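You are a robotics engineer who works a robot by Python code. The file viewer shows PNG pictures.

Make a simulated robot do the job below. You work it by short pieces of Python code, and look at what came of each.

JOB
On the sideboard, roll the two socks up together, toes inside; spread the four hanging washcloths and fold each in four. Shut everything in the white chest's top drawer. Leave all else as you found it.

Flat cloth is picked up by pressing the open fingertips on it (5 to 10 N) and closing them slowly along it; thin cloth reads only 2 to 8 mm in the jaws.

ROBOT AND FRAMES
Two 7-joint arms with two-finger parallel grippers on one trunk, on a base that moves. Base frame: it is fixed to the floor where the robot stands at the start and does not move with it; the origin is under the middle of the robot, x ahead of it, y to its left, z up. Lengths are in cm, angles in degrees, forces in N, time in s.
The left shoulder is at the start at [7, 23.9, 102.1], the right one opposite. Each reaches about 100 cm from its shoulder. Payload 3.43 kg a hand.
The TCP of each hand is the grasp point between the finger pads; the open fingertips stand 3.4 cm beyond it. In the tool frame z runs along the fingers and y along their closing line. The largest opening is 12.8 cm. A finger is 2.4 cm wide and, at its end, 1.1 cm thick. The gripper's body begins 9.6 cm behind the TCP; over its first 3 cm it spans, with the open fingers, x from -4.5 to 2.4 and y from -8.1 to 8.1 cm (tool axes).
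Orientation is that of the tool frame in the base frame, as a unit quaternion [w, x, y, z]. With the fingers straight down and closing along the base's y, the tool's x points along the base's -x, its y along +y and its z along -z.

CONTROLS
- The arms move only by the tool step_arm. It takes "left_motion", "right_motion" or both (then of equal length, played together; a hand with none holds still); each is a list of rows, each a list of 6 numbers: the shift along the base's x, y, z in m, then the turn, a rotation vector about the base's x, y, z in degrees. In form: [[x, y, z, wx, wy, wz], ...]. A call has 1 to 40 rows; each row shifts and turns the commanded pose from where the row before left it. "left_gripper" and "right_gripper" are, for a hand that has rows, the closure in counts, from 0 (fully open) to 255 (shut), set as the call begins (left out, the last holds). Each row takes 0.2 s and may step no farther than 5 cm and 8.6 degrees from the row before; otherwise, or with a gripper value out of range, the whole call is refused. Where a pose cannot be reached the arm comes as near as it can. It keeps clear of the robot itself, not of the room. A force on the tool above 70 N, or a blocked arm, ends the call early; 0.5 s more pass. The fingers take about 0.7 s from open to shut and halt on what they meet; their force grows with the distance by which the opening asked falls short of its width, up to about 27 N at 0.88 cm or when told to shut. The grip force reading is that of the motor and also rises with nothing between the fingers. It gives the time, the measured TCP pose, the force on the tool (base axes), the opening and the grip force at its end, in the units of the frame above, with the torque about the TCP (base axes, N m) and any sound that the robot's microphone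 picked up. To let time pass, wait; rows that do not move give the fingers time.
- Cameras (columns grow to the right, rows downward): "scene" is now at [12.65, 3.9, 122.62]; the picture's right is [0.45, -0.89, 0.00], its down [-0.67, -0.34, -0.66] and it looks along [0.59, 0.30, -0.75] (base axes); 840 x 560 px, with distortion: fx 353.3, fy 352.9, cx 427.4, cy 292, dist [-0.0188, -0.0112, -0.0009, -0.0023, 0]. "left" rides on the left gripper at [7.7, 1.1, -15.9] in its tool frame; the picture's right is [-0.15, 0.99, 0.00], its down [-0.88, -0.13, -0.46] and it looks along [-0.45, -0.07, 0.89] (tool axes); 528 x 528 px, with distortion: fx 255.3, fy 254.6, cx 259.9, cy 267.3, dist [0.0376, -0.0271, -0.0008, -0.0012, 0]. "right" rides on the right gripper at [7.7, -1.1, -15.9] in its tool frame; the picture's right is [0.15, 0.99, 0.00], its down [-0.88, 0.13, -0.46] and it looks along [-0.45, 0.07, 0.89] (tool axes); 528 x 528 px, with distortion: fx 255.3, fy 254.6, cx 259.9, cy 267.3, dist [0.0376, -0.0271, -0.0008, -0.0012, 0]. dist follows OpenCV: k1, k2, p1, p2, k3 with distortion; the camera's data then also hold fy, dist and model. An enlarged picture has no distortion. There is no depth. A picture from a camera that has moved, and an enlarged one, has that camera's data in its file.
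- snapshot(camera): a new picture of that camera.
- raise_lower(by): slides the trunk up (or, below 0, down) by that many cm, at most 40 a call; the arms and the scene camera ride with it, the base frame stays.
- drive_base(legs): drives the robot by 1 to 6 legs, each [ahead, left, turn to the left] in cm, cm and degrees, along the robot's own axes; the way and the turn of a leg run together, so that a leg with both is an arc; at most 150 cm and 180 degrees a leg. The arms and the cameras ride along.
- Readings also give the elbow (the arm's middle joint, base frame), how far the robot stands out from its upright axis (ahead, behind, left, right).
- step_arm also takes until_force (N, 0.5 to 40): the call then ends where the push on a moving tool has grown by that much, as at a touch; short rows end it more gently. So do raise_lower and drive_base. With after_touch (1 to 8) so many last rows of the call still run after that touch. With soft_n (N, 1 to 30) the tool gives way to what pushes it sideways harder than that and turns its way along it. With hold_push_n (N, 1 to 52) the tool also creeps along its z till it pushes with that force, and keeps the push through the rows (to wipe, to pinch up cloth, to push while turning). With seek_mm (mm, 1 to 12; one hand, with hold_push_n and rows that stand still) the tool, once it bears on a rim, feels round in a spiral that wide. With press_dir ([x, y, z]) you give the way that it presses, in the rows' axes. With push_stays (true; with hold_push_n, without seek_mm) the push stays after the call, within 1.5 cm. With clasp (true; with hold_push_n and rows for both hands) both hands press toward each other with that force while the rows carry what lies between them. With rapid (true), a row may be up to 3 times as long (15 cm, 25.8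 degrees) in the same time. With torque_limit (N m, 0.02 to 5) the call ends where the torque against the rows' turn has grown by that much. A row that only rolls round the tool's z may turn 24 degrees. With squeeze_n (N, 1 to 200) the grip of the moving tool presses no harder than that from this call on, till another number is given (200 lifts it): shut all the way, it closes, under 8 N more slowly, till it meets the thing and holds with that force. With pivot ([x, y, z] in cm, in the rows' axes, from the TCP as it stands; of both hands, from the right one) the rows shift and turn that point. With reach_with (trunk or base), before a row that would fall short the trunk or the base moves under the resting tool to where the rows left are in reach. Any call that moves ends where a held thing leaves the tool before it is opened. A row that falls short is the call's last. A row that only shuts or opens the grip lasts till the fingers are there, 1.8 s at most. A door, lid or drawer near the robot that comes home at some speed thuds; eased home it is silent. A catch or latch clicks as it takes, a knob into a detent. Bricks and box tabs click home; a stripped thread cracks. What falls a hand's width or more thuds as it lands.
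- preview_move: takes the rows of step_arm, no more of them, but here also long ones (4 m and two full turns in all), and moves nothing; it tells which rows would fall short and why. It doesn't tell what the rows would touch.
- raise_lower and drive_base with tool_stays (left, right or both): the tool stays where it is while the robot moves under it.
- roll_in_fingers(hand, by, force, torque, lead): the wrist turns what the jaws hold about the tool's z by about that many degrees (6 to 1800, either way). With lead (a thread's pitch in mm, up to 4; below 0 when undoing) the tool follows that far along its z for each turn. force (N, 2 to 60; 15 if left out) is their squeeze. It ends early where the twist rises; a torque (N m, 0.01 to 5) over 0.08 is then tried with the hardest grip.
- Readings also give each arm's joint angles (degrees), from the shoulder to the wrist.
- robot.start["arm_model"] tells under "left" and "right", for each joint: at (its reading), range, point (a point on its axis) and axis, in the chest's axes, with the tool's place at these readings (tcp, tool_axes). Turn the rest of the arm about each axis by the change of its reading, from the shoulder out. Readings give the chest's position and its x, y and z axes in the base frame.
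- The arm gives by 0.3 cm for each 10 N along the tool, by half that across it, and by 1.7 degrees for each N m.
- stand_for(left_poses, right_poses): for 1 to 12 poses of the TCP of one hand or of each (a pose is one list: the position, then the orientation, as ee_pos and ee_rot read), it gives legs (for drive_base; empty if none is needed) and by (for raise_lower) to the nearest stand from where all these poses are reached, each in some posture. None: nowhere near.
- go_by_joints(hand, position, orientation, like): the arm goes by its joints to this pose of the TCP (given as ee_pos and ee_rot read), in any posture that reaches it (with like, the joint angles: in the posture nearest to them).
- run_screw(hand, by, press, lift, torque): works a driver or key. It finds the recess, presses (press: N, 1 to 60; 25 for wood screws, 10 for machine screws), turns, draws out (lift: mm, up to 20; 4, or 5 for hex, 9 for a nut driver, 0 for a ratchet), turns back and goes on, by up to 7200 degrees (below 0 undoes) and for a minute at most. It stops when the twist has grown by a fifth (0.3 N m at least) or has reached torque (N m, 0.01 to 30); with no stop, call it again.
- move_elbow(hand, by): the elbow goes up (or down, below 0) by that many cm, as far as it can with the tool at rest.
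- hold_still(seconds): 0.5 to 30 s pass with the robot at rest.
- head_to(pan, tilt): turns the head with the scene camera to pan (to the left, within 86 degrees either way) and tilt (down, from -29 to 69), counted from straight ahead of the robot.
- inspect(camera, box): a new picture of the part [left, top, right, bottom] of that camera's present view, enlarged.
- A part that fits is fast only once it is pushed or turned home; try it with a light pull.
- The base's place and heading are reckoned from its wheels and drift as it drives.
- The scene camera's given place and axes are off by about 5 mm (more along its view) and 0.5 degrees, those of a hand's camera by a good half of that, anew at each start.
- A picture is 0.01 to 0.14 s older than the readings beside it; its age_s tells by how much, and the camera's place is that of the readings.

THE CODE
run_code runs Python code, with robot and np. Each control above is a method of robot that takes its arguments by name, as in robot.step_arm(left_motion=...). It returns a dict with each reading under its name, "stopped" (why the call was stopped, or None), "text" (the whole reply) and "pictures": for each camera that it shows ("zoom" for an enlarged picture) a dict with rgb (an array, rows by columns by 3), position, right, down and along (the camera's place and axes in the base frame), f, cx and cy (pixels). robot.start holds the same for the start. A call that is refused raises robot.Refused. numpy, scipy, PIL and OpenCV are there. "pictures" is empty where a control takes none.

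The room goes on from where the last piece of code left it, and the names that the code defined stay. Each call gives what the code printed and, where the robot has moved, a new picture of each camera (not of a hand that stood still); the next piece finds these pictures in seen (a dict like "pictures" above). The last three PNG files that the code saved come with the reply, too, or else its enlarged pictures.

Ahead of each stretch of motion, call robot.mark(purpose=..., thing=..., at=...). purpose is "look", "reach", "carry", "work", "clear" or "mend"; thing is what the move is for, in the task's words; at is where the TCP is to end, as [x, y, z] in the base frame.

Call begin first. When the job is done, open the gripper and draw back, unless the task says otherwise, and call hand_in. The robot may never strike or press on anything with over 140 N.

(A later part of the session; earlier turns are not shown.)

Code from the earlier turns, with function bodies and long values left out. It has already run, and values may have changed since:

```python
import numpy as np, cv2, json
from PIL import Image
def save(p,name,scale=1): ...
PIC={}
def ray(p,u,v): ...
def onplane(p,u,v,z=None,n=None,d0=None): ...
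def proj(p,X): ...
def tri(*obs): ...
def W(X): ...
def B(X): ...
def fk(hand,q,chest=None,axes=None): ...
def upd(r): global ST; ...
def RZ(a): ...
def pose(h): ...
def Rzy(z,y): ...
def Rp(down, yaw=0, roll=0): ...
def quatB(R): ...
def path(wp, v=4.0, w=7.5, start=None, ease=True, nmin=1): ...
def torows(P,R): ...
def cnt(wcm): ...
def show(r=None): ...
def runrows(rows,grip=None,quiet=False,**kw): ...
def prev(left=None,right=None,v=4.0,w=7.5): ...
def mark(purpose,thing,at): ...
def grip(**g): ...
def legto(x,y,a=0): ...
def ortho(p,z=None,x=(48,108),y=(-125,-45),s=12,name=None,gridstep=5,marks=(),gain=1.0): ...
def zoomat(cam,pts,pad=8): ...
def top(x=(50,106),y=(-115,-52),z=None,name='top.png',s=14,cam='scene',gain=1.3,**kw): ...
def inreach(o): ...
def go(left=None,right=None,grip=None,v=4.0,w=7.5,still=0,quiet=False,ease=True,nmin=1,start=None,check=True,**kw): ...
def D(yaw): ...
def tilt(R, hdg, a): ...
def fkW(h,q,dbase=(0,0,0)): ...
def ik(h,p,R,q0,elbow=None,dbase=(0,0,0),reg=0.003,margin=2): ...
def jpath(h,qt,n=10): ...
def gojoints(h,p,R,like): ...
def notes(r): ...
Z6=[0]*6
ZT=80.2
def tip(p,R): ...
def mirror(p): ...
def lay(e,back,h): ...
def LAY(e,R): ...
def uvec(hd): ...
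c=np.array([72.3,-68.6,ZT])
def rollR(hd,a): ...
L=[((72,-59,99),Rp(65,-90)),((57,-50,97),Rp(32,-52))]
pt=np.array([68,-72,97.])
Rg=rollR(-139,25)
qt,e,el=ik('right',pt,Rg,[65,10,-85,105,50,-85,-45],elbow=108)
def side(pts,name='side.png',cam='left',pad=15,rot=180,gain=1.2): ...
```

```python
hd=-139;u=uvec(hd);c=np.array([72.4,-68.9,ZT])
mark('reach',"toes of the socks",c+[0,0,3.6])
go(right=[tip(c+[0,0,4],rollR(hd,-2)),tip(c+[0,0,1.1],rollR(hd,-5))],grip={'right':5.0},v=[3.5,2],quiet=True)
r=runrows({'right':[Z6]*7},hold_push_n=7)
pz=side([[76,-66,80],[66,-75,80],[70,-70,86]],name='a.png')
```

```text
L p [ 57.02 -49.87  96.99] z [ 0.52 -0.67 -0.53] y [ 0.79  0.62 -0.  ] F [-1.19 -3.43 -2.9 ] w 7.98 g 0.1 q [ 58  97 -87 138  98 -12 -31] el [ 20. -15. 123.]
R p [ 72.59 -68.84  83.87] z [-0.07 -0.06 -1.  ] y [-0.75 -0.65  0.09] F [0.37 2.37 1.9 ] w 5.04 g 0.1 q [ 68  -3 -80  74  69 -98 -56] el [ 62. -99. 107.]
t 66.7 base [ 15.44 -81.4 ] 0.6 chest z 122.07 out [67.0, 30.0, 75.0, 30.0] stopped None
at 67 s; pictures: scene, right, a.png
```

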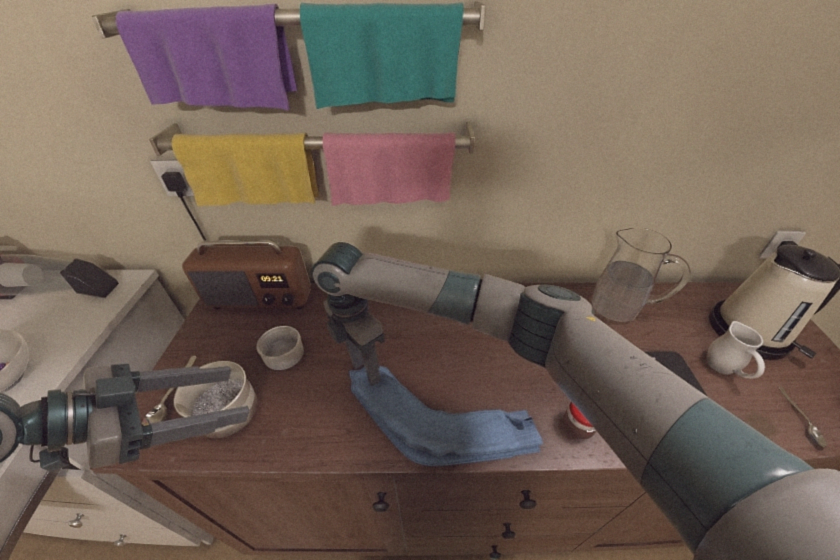

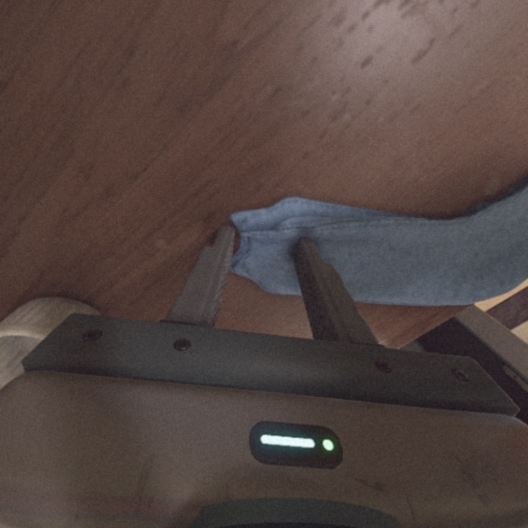

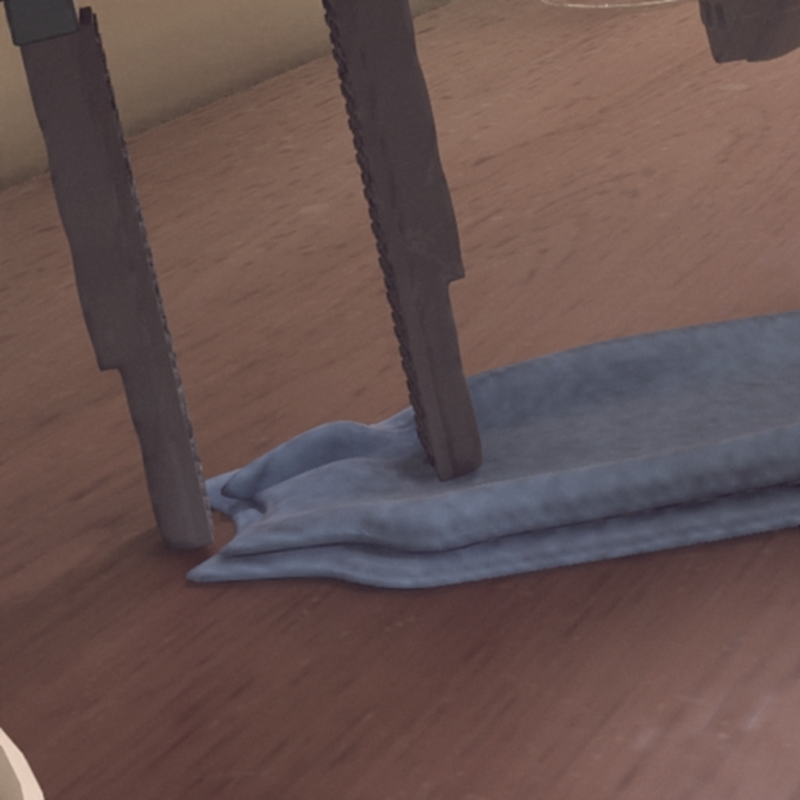

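```python
mark('work',"socks",c+[0,0,3.5])
r=runrows({'right':[Z6]*3},hold_push_n=7)
r=runrows({'right':[Z6]*7},{'right':0},hold_push_n=7,squeeze_n=20)
pz=side([[76,-66,80],[66,-75,80],[70,-70,86]],name='a.png')
pz=side([[76,-66,80],[68,-73,80],[70,-70,84]],name='b.png',cam='right',rot=0,gain=1.4)
```

```text
L p [ 57.   -49.89  97.  ] z [ 0.52 -0.67 -0.53] y [ 0.79  0.61 -0.  ] F [-1.37 -3.3  -2.7 ] w 7.98 g 0.0 q [ 58  97 -87 138  98 -12 -31] el [ 21. -15. 123.]
R p [ 72.59 -68.85  83.8 ] z [-0.07 -0.06 -1.  ] y [-0.75 -0.65  0.09] F [-0.28  2.2   5.5 ] w 5.04 g 0.1 q [ 68  -3 -80  74  68 -98 -56] el [ 62. -99. 107.]
t 67.4 base [ 15.44 -81.4 ] 0.6 chest z 122.08 out [67.0, 30.0, 74.0, 30.0] stopped None
L p [ 57.02 -49.88  96.99] z [ 0.52 -0.67 -0.53] y [ 0.79  0.62 -0.  ] F [-1.48 -3.38 -2.6 ] w 7.98 g 0.1 q [ 58  97 -87 138  98 -12 -31] el [ 21. -15. 123.]
R p [ 72.54 -68.87  83.74] z [-0.07 -0.06 -1.  ] y [-0.75 -0.65  0.09] F [-0.06  2.26  6.7 ] w 0.56 g 16.7 q [ 68  -3 -80  74  69 -98 -56] el [ 62. -99. 107.]
t 70.6 base [ 15.44 -81.4 ] 0.6 chest z 122.07 out [67.0, 30.0, 74.0, 30.0] stopped None
at 71 s; pictures: scene, right, a.png, b.png
```

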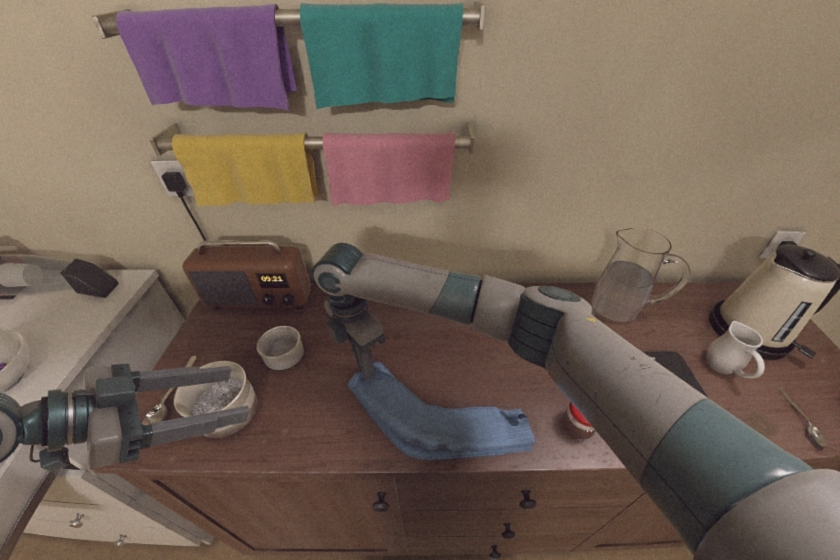

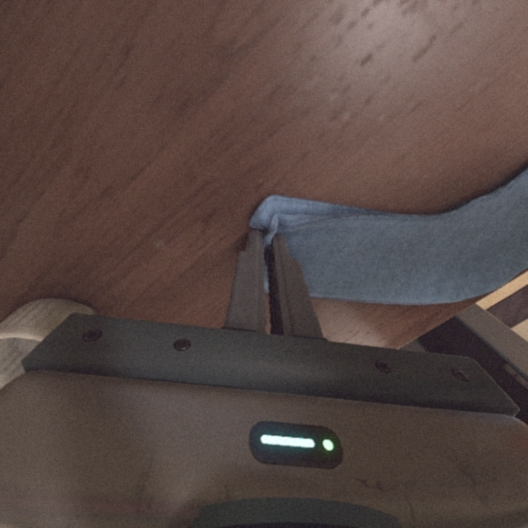

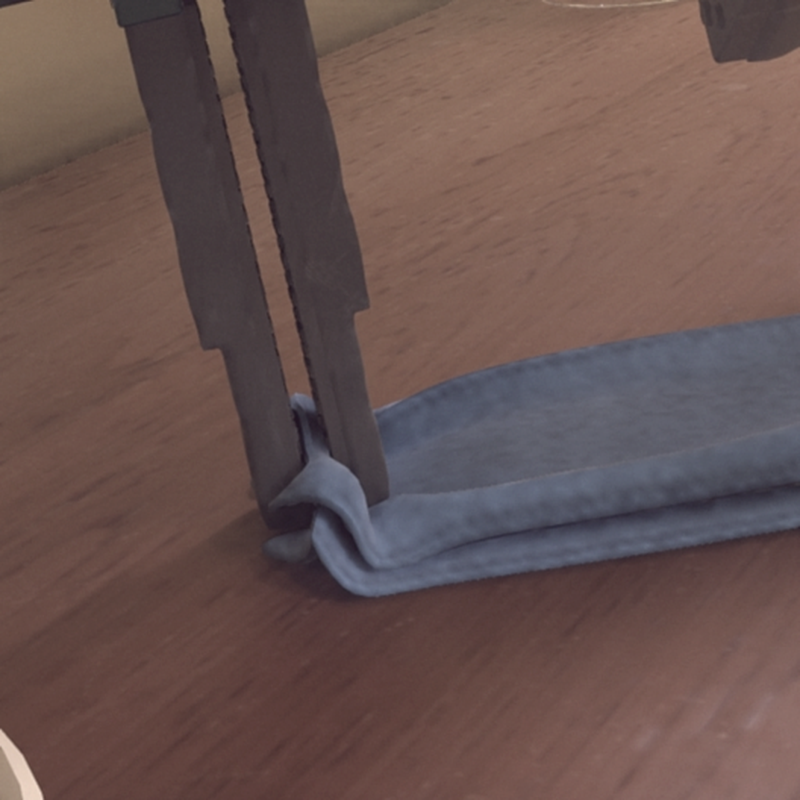

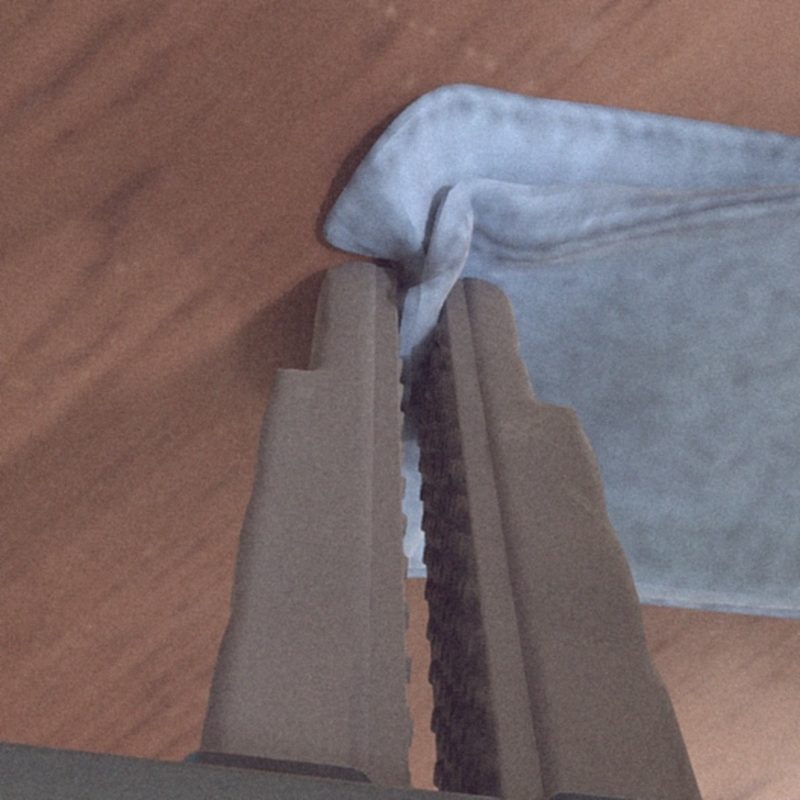

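```python
def sh(s,h,a,lat=0): return tip(c+u*s+np.cross([0,0,1],u)*lat+[0,0,h],rollR(hd,a))
mark('work',"socks",sh(4.8,3.2,60)[0])
go(right=[sh(0.2,2.4,8),sh(2.2,4.0,35),sh(4.8,3.2,60)],v=1.5,w=7,still=1)
pz=side([[76,-66,80],[62,-78,80],[70,-70,86]],name='a.png')
```

```text
L p [ 57.04 -49.91  96.98] z [ 0.52 -0.67 -0.53] y [ 0.79  0.62 -0.  ] F [-1.48 -2.87 -3.1 ] w 7.98 g 0.0 q [ 58  97 -87 138  98 -12 -31] el [ 21. -14. 123.]
R p [ 66.54 -73.93  84.89] z [ 0.66  0.57 -0.49] y [-0.37 -0.33 -0.87] F [-0.14  1.86  1.8 ] w 0.53 g 16.1 q [ 44  26 -85 125  -4 -64 -30] el [  50. -121.   93.]
t 73.4 base [ 15.44 -81.4 ] 0.6 chest z 122.07 out [55.0, 30.0, 74.0, 46.0] stopped None
at 73 s; pictures: scene, right, a.png
```

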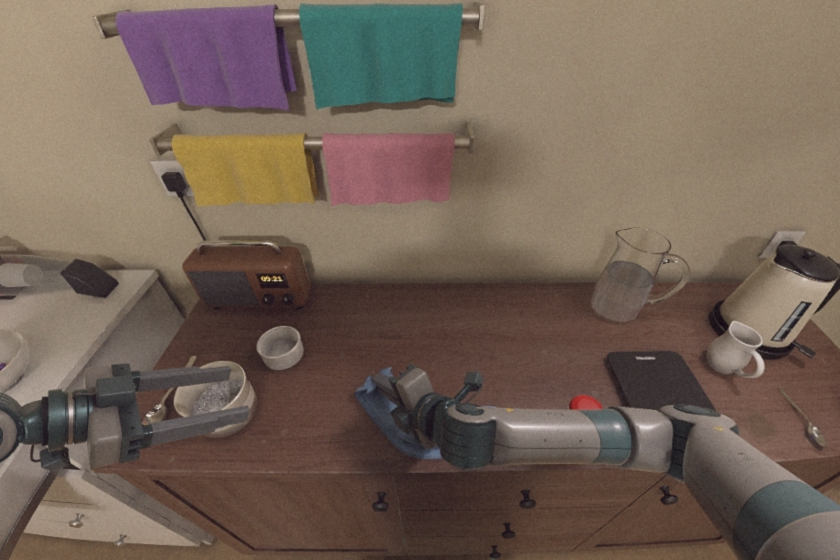

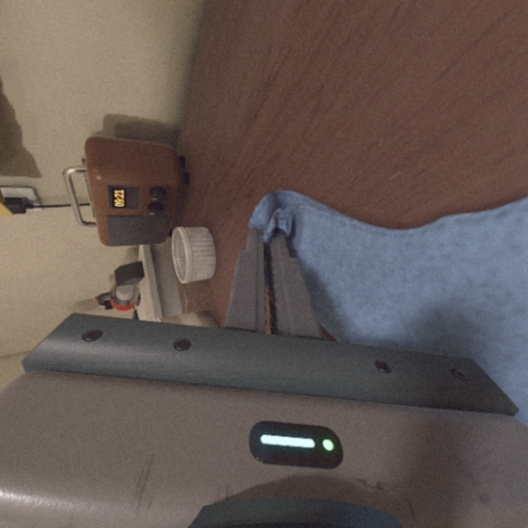

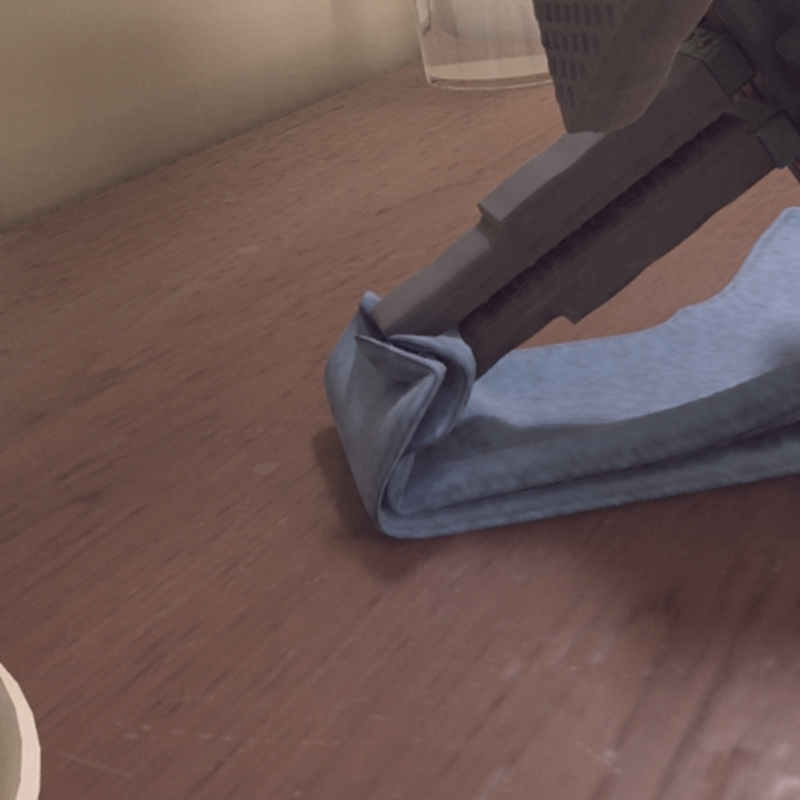

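```python
go(right=[sh(7.0,2.6,60)],v=1.2,quiet=True)
mark('clear',"socks",sh(8,9,15)[0])
go(right=[sh(7.6,3.0,60),sh(12,6.0,58),sh(11.5,8.5,35),sh(7,7,5)],grip={'right':2.4},v=[0.3,2.2,3,3])
pz=side([[76,-66,80],[62,-78,80],[70,-70,86]],name='a.png')
pr=side([[72,-70,80],[60,-80,80],[66,-75,84]],name='b.png',cam='right',rot=0,gain=1.4,pad=30)
```

```text
L p [ 57.02 -49.9   96.99] z [ 0.52 -0.67 -0.53] y [ 0.79  0.62 -0.  ] F [-1.48 -2.87 -2.9 ] w 7.98 g 0.2 q [ 58  97 -87 138  98 -12 -31] el [ 20. -15. 123.]
R p [ 66.81 -73.59  90.54] z [ 0.06  0.06 -1.  ] y [-0.75 -0.65 -0.08] F [0.17 2.41 0.9 ] w 2.42 g 0.1 q [  69    9  -78  104   68 -100  -40] el [  63. -108.  108.]
t 78.6 base [ 15.45 -81.4 ] 0.6 chest z 121.98 out [59.0, 30.0, 74.0, 34.0] stopped None
at 79 s; pictures: scene, right, a.png, b.png
```

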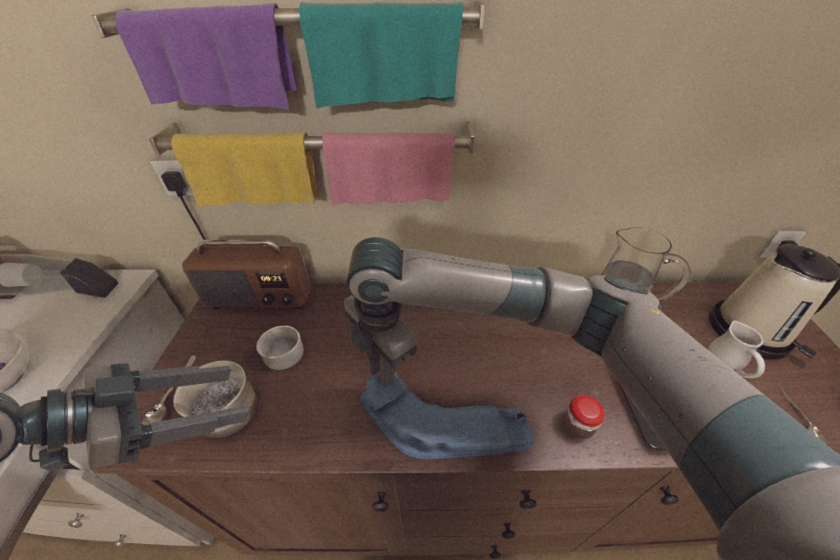

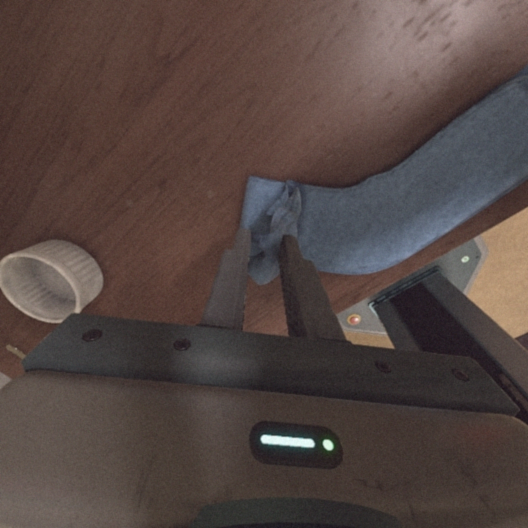

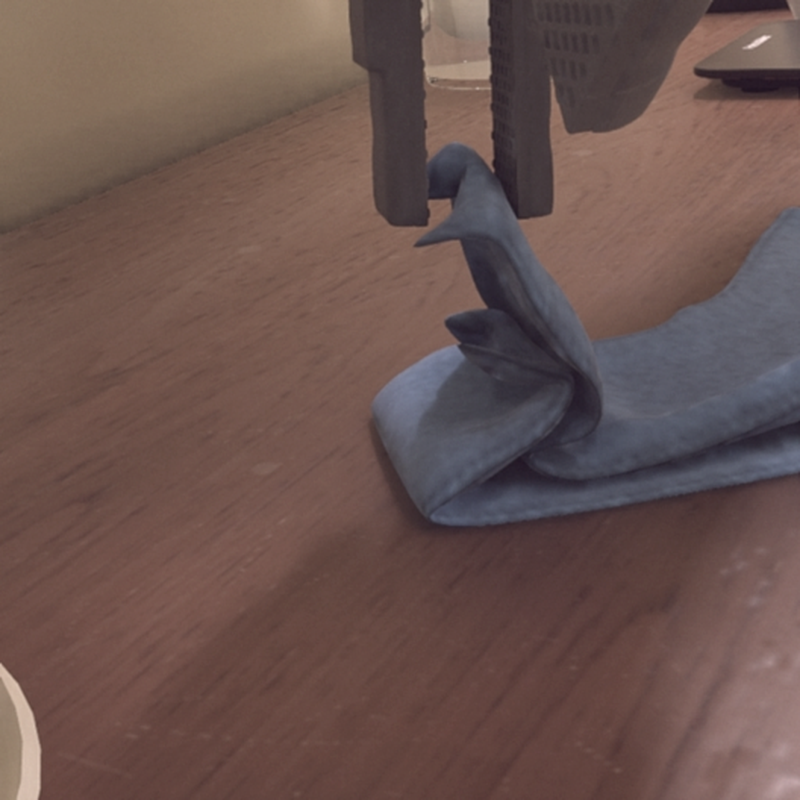

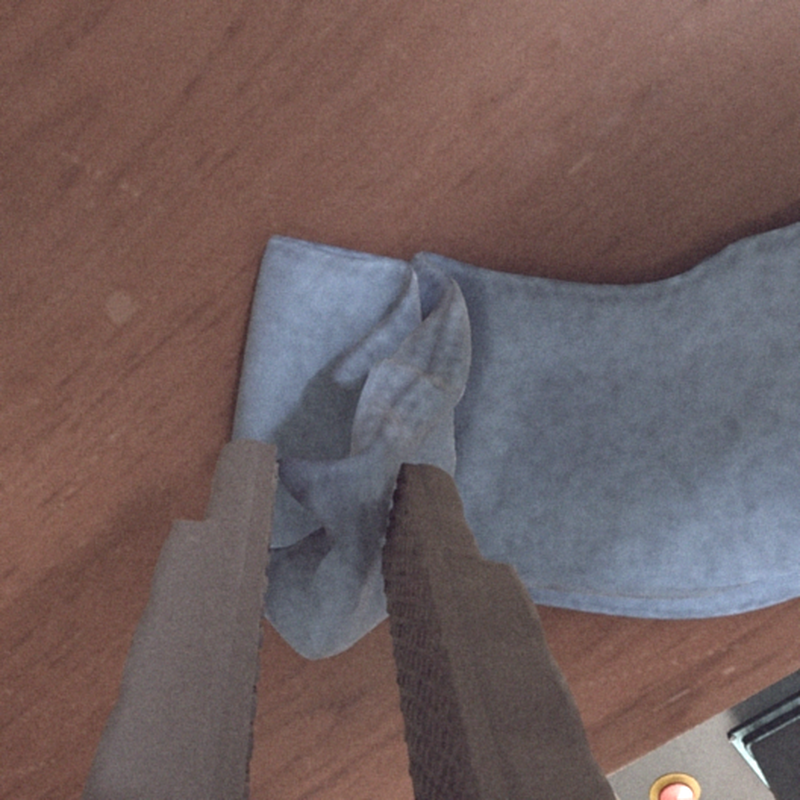

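```python
def unrot(p,u_,v_,rot=180,size=800):
    H,Wd=p['rgb'].shape[:2];a,b=u_*Wd/size,v_*H/size
    return (p,Wd-1-a,H-1-b) if rot==180 else (p,a,b)
def suh(X): 
    X=W(X)-c;return np.round([X@u,X@np.cross([0,0,1],u),X[2]],2)
for n,a,b in [('A far point',(447,322),(338,378)),('A fold far corner',(375,410),(272,237)),('A fold near corner',(432,520),(315,658)),('A near point',(458,346),(272,546))]:
    X,e=tri(unrot(pz,*a),unrot(pr,*b,rot=0));print(n,W(X),suh(X),e)
print('lat axis',np.cross([0,0,1],u))
zs=zoomat('scene',[[74,-66,80],[58,-82,80],[66,-74,90]],pad=5)
```

```text
A far point [ 68.27 -74.64  83.33] [6.89 1.62 3.13] [0.18, 0.18]
A fold far corner [ 71.49 -75.    80.04] [ 4.69  4.01 -0.16] [0.09, 0.09]
A fold near corner [ 63.56 -67.61  81.53] [ 5.83 -6.77  1.33] [1.88, 1.88]
A near point [ 66.11 -70.91  84.13] [ 6.07 -2.61  3.93] [0.07, 0.07]
lat axis [ 0.66 -0.75  0.  ]
at 79 s; pictures: 111_zoom.png
```

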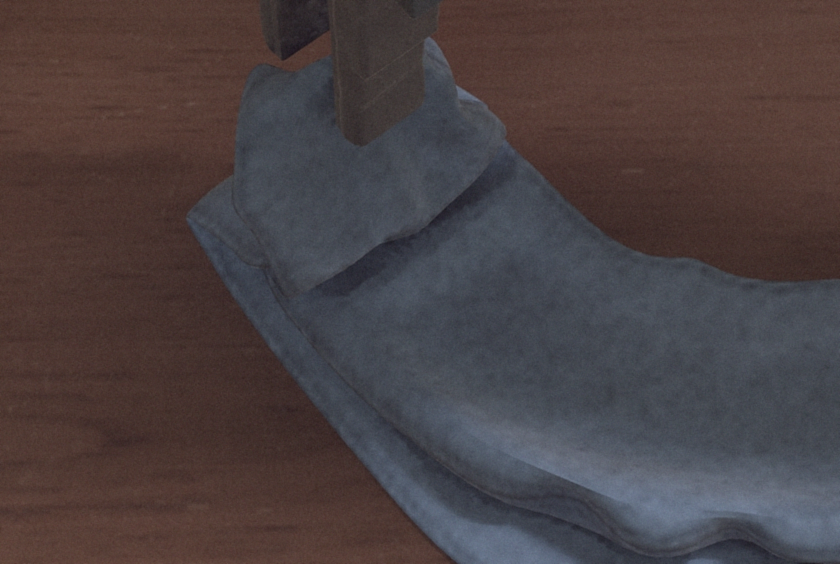

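```python
mark('mend',"toes of the socks",sh(8.4,2.6,-5,-.4)[0])
go(right=[sh(7.8,4.8,-3,-.3),sh(8.4,2.6,-5,-.4)],v=1.6,still=1)
pz=side([[73,-68,80],[61,-79,80],[67,-73,86]],name='a.png')
pr=side([[72,-70,80],[60,-80,80],[66,-75,84]],name='b.png',cam='right',rot=0,gain=1.4,pad=20)
```

```text
L p [ 57.02 -49.9   97.  ] z [ 0.52 -0.67 -0.53] y [ 0.79  0.62 -0.  ] F [-1.25 -3.22 -2.8 ] w 7.98 g 0.1 q [ 58  97 -87 138  98 -12 -31] el [ 20. -15. 123.]
R p [ 66.07 -73.95  86.19] z [-0.07 -0.06 -1.  ] y [-0.75 -0.65  0.09] F [0.56 2.33 1.4 ] w 2.42 g 0.1 q [ 70   6 -84  96  74 -99 -43] el [  63. -106.  108.]
t 80.1 base [ 15.44 -81.4 ] 0.6 chest z 121.98 out [60.0, 30.0, 74.0, 31.0] stopped None
at 80 s; pictures: scene, right, a.png, b.png
```

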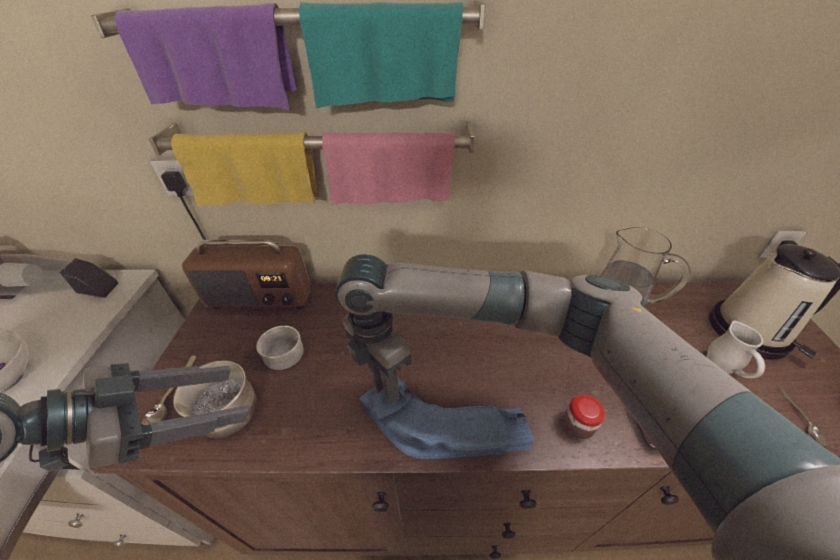

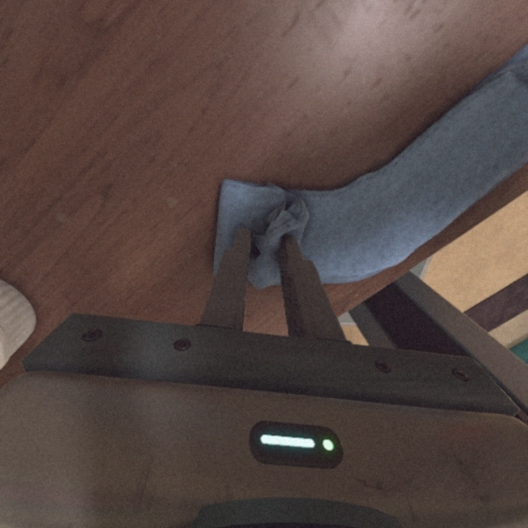

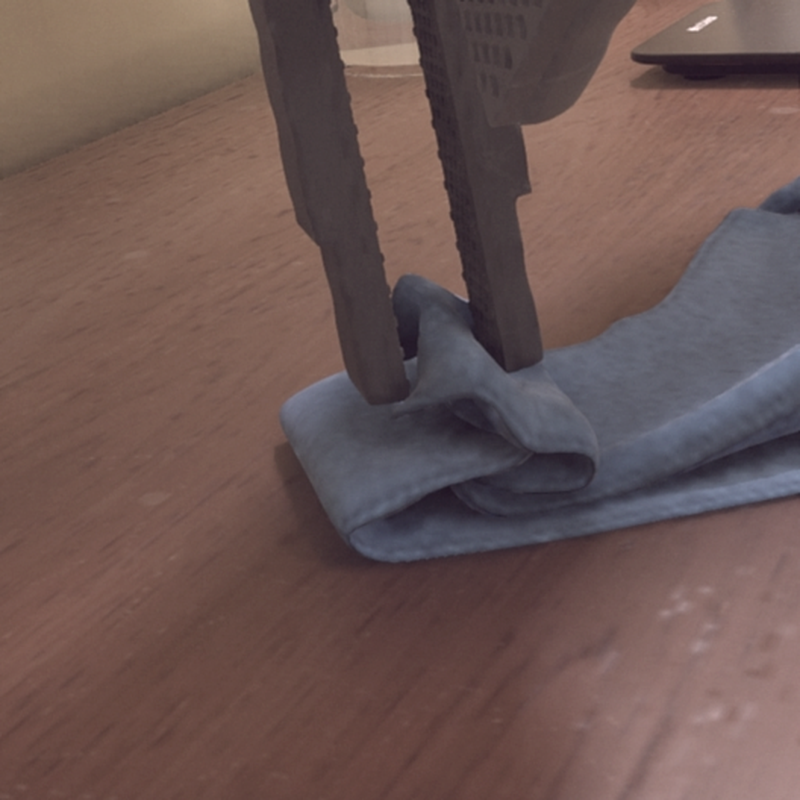

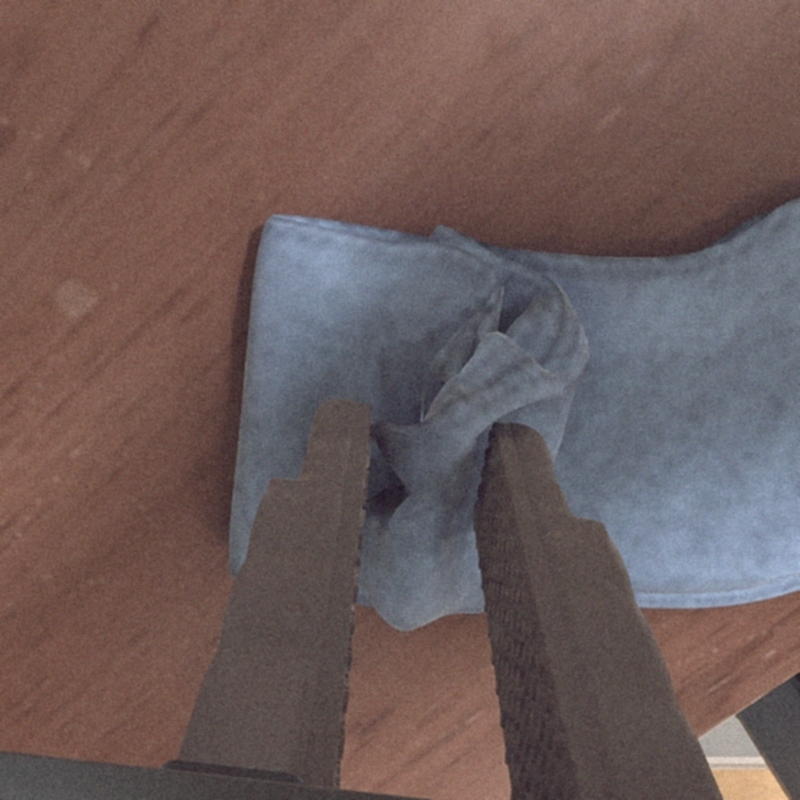

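```python
go(right=[sh(8.7,1.3,-3,-.4)],grip={'right':4.0},v=0.5,still=1,quiet=True)
grip(right=0,n=6,squeeze_n=25)
pz=side([[73,-68,80],[61,-79,80],[67,-73,86]],name='a.png')
mark('mend',"toes of the socks",sh(5,9,0)[0])
go(right=[sh(8.3,4.5,0,-.4),sh(5,9,0,0)],v=2,still=1)
pz=side([[73,-68,80],[61,-79,80],[69,-72,91]],name='b.png')
```

```text
L p [ 57.02 -49.9   96.99] z [ 0.52 -0.67 -0.53] y [ 0.79  0.62 -0.  ] F [-1.64 -3.14 -2.6 ] w 7.98 g 0.0 q [ 58  97 -87 138  98 -12 -31] el [ 20. -15. 123.]
R p [ 65.66 -74.23  84.95] z [-0.03 -0.04 -1.  ] y [-0.75 -0.66  0.05] F [0.56 2.33 1.9 ] w 0.7 g 20.8 q [ 69   7 -85  98  71 -97 -42] el [  63. -107.  107.]
t 83.9 base [ 15.44 -81.4 ] 0.6 chest z 121.98 out [59.0, 30.0, 74.0, 32.0] stopped None
L p [ 57.02 -49.88  96.99] z [ 0.52 -0.67 -0.53] y [ 0.79  0.62 -0.  ] F [-1.5  -2.96 -2.9 ] w 7.98 g 0.1 q [ 58  97 -87 138  98 -12 -31] el [ 20. -15. 123.]
R p [ 68.69 -72.19  92.55] z [-0.  0. -1.] y [-0.76 -0.65  0.  ] F [-0.34  2.41  0.7 ] w 0.7 g 20.6 q [  75    5  -80   95   75 -100  -43] el [  64. -106.  111.]
t 85.9 base [ 15.44 -81.4 ] 0.6 chest z 121.98 out [62.0, 30.0, 74.0, 31.0] stopped None
at 86 s; pictures: scene, right, a.png, b.png
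```

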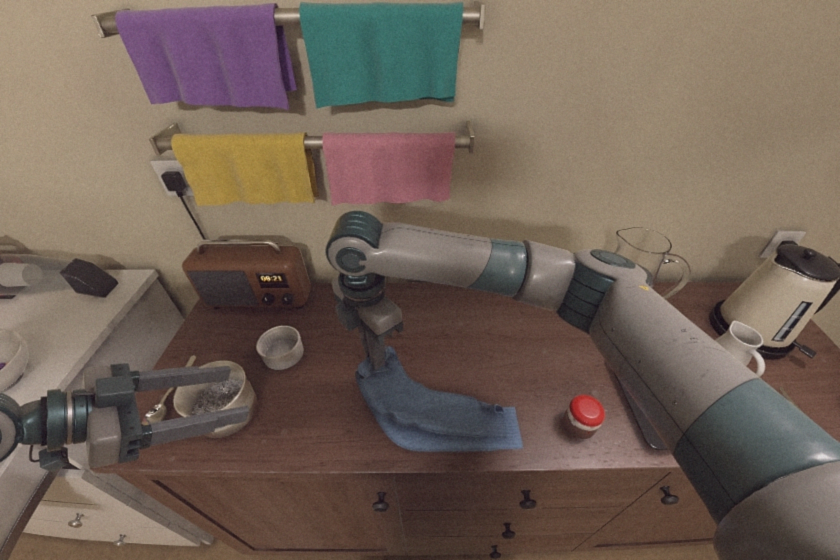

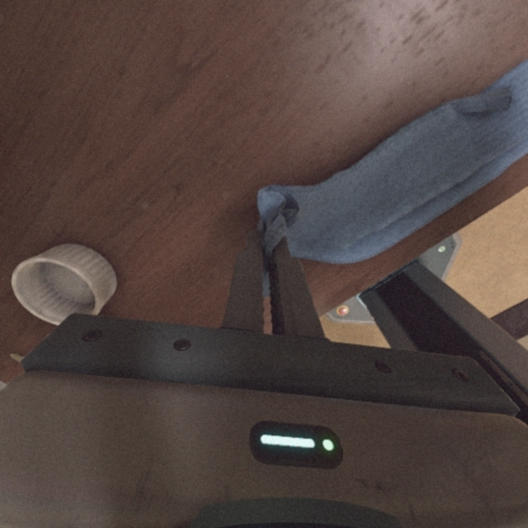

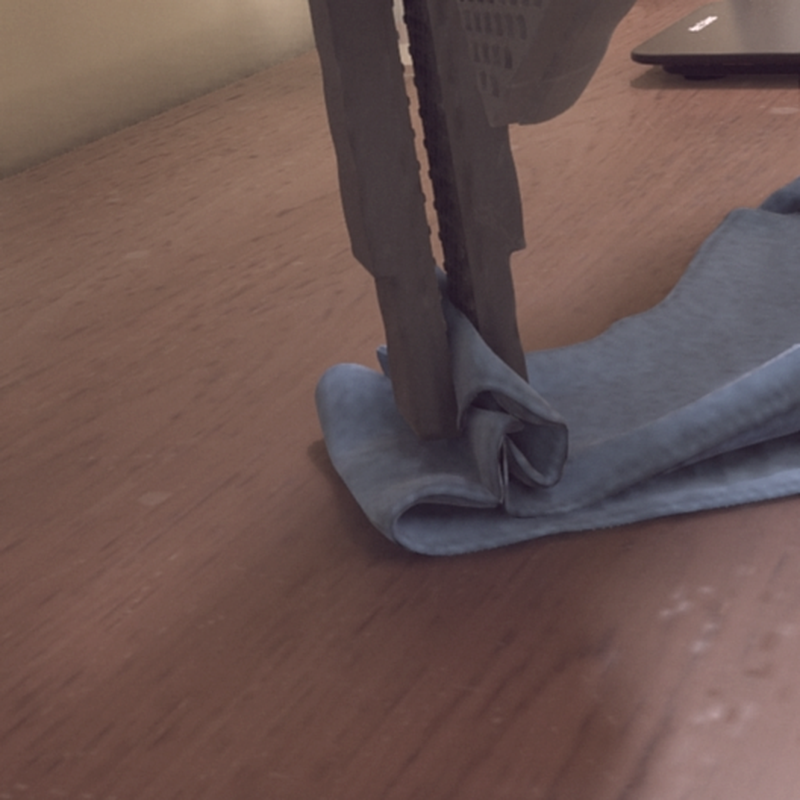

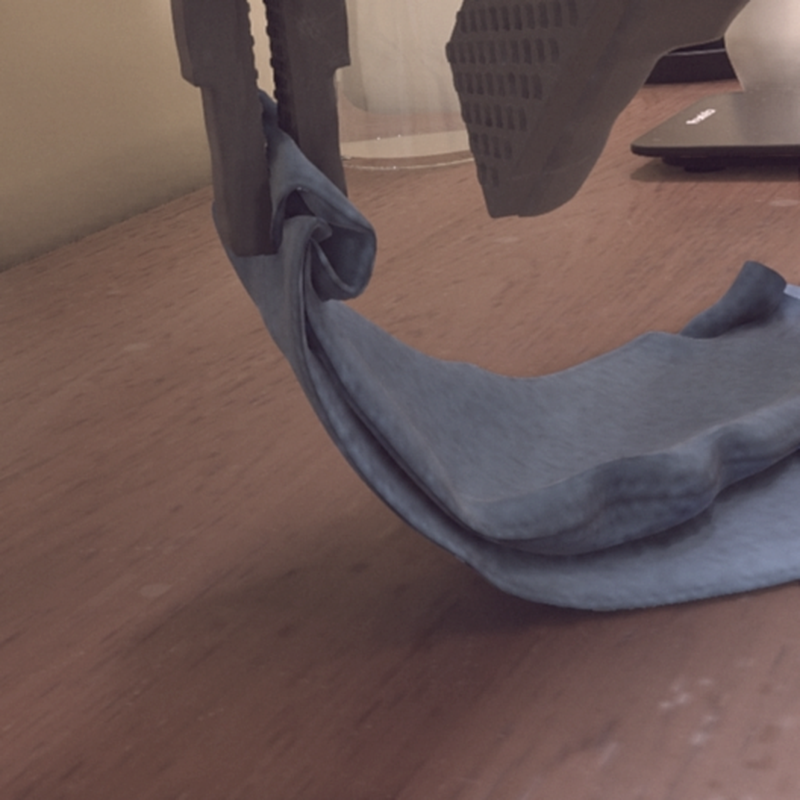

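```python
mark('mend',"socks",sh(-4,1.2,-15)[0])
go(right=[sh(0.5,5.5,-8),sh(-4,1.3,-15)],v=2.2,quiet=True)
go(right=[sh(-4,1.9,-13),sh(-4,7.5,0)],grip={'right':6.5},v=[0.2,2.5])
pz=side([[80,-63,80],[64,-77,80],[74,-68,86]],name='a.png')
pr=side([[80,-63,80],[68,-76,80],[74,-68,84]],name='b.png',cam='right',rot=0,gain=1.4,pad=25)
PIC['t5']=top(x=(50,88),y=(-105,-55),s=18)
```

```text
L p [ 57.03 -49.86  96.97] z [ 0.52 -0.67 -0.53] y [ 0.79  0.62 -0.  ] F [-1.23 -3.12 -2.6 ] w 7.98 g 0.2 q [ 58  97 -87 138  98 -12 -31] el [ 20. -15. 123.]
R p [ 75.46 -66.19  91.01] z [ 0. -0. -1.] y [-0.75 -0.66 -0.  ] F [0.51 2.55 0.8 ] w 6.51 g 0.0 q [ 77  -5 -81  72  74 -95 -55] el [ 64. -98. 113.]
t 89.8 base [ 15.44 -81.4 ] 0.6 chest z 122.08 out [68.0, 30.0, 75.0, 30.0] stopped None
at 90 s; pictures: scene, right, a.png, b.png, top.png
```

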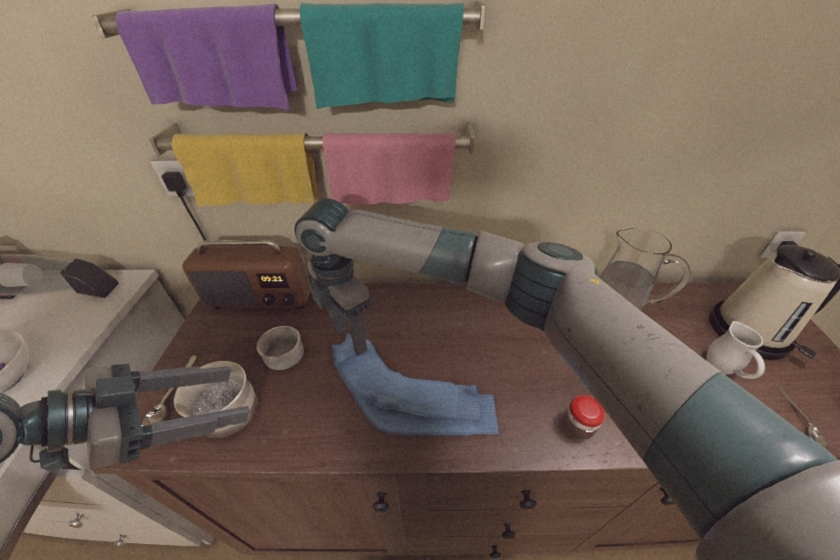

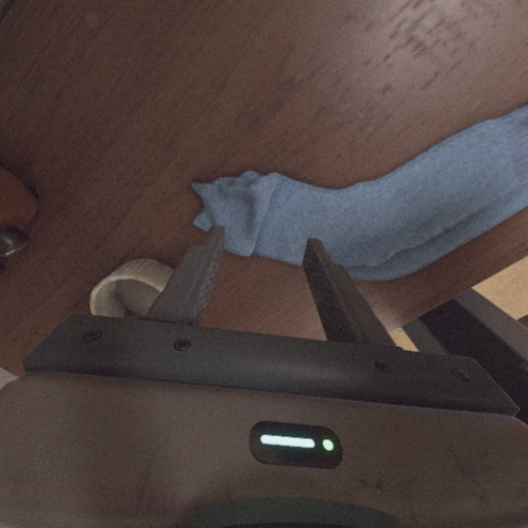

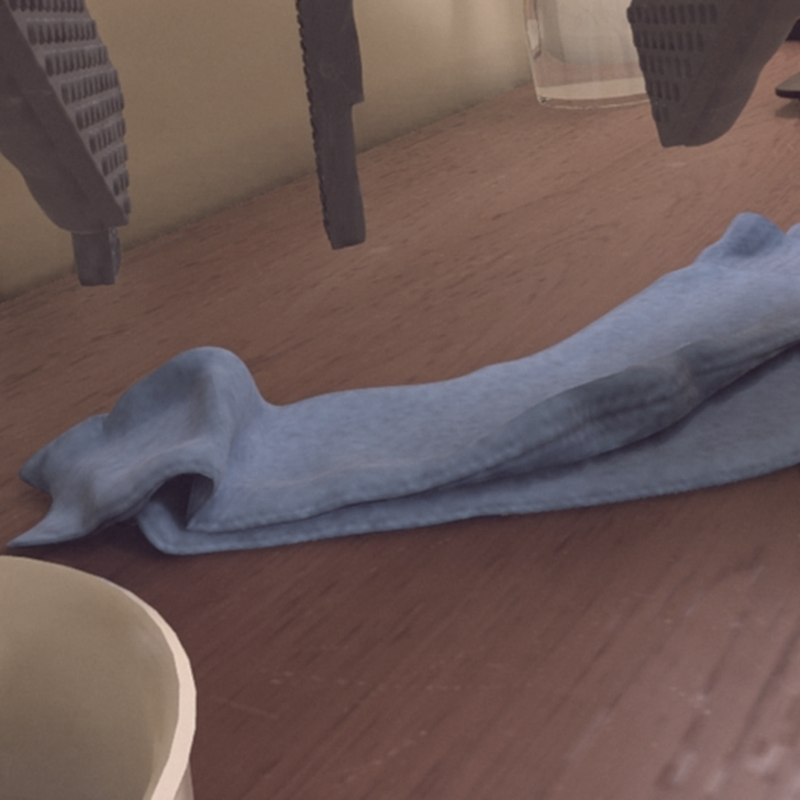

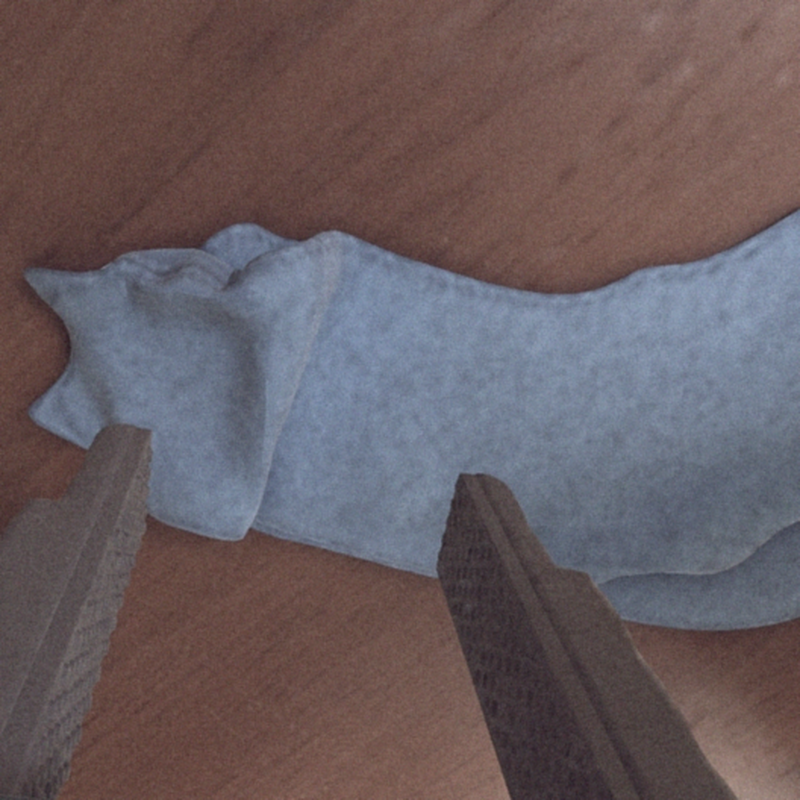

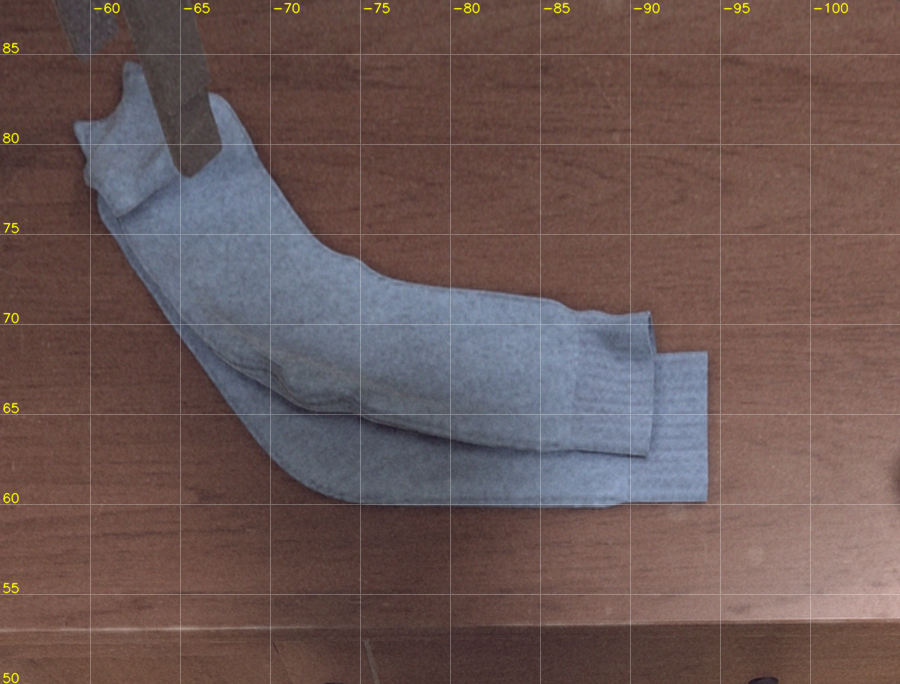

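```python
for n,a,b in [('B far point',(20,475),(24,270)),('B near point',(6,547),(30,412)),('B notch',(50,500),(70,345)),('hump near',(205,480),(245,540)),('hump far',(215,348),(335,232))]:
    X,e=tri(unrot(pz,*a),unrot(pr,*b,rot=0));print(n,W(X),suh(X),e)
print('A near bend',suh(onplane(*unrot(pz,172,553),z=ZT)),'A far bend',suh(onplane(*unrot(pr,240,225,rot=0),z=ZT+.3)))
pz2=side([[81,-62,80],[75,-64,80],[77,-63,84]],name='a.png',pad=8,gain=1.7)
_=ortho(seen['right'],z=80.8,x=(58,86),y=(-88,-58),s=26,name='b.png',gridstep=2,gain=1.2)
```

```text
B far point [ 82.83 -63.34  80.55] [-11.52   2.65   0.35] [0.05, 0.05]
B near point [ 80.07 -60.34  80.08] [-11.4   -1.43  -0.12] [0.1, 0.1]
B notch [ 80.68 -62.72  80.34] [-10.31   0.76   0.14] [0.11, 0.11]
hump near [ 73.73 -62.91  82.06] [-4.94 -3.65  1.86] [0.32, 0.32]
hump far [ 78.89 -69.97  82.97] [-4.2   5.07  2.77] [0.62, 0.62]
A near bend [-6.45 -3.9   0.  ] A far bend [-5.9   4.63  0.3 ]
at 90 s; pictures: a.png, b.png
```

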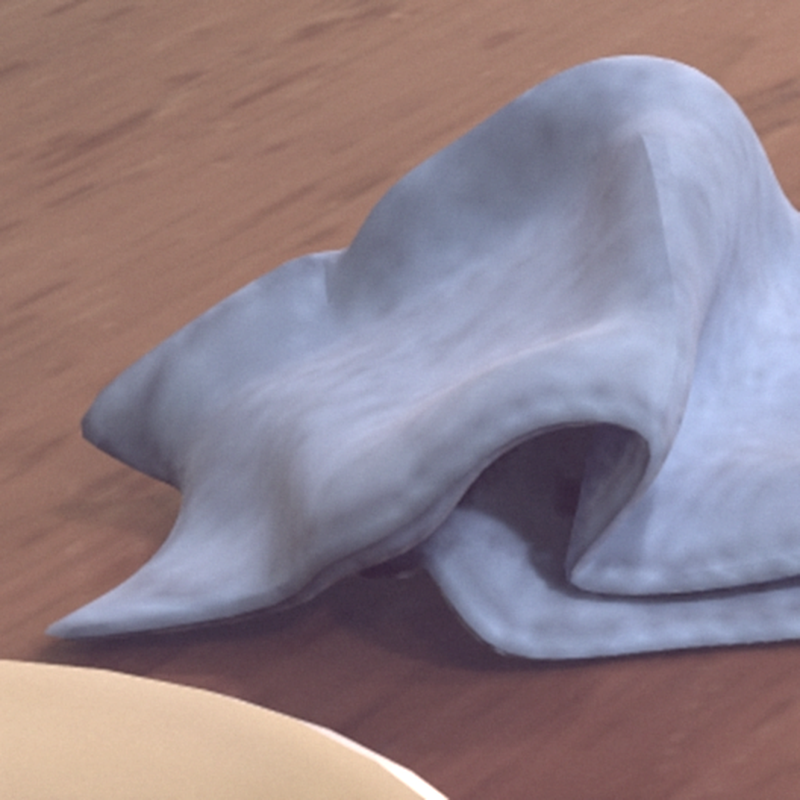

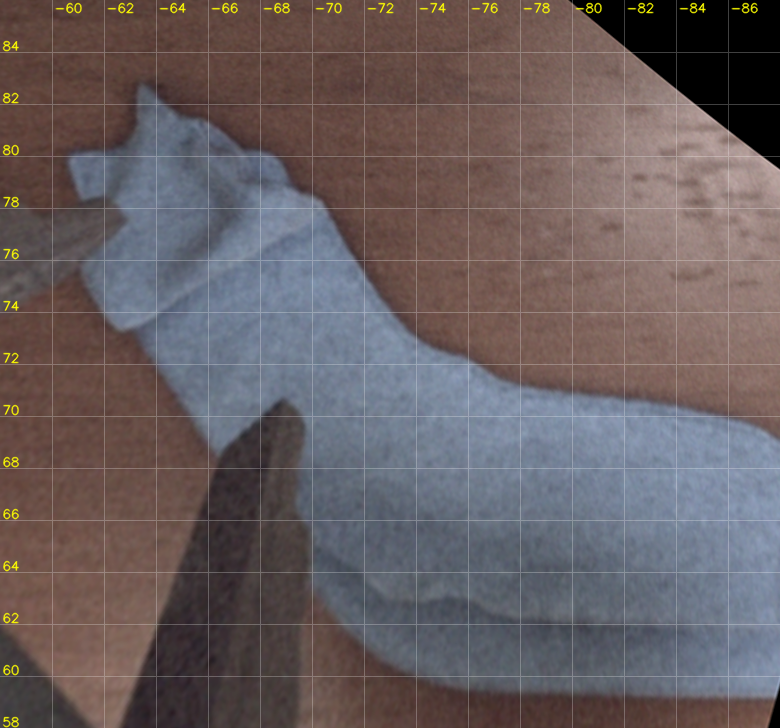

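```python
ZT=80.15
c=np.array([72.4,-68.9,ZT])+u*(-8.75)+np.cross([0,0,1],u)*0.5
mark('reach',"toes of the socks",sh(0,.3,-4)[0])
go(right=[sh(0.3,3.8,-2),sh(0,0.45,-4)],grip={'right':4.3},v=[3,1.6],quiet=True)
r=runrows({'right':[Z6]*3},hold_push_n=6,quiet=True)
mark('work',"socks",sh(6,2.6,55)[0])
r=runrows({'right':[Z6]*6},{'right':0},hold_push_n=6,squeeze_n=20)
pz=side([[82,-62,80],[72,-70,80],[78,-63,85]],name='a.png')
go(right=[sh(0.2,2.4,8),sh(2.4,3.9,35),sh(6,2.6,55)],v=1.5,w=7,still=1)
pz=side([[82,-62,80],[68,-72,80],[78,-63,85]],name='b.png')
```

```text
L p [ 57.   -49.87  97.01] z [ 0.52 -0.67 -0.53] y [ 0.79  0.61 -0.  ] F [-1.27 -3.32 -2.9 ] w 7.98 g 0.1 q [ 58  97 -87 138  97 -12 -31] el [ 21. -15. 123.]
R p [ 79.43 -63.46  83.82] z [-0.05 -0.05 -1.  ] y [-0.75 -0.66  0.07] F [-0.06  1.75  6.1 ] w 0.56 g 17.4 q [ 73 -16 -83  44  72 -90 -71] el [ 61. -90. 111.]
t 95.0 base [ 15.45 -81.4 ] 0.6 chest z 122.08 out [73.0, 30.0, 75.0, 31.0] stopped None
L p [ 57.04 -49.91  96.98] z [ 0.52 -0.67 -0.53] y [ 0.79  0.62 -0.  ] F [-1.09 -3.45 -2.9 ] w 7.98 g 0.0 q [ 58  97 -87 138  98 -12 -31] el [ 21. -15. 123.]
R p [ 72.68 -69.3   84.51] z [ 0.62  0.53 -0.57] y [-0.43 -0.37 -0.82] F [0.23 2.2  2.3 ] w 0.53 g 15.7 q [ 53  19 -86 112   8 -62 -29] el [  56. -116.   97.]
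t 97.7 base [ 15.45 -81.4 ] 0.6 chest z 122.08 out [61.0, 30.0, 74.0, 41.0] stopped None
at 98 s; pictures: scene, right, a.png, b.png
```

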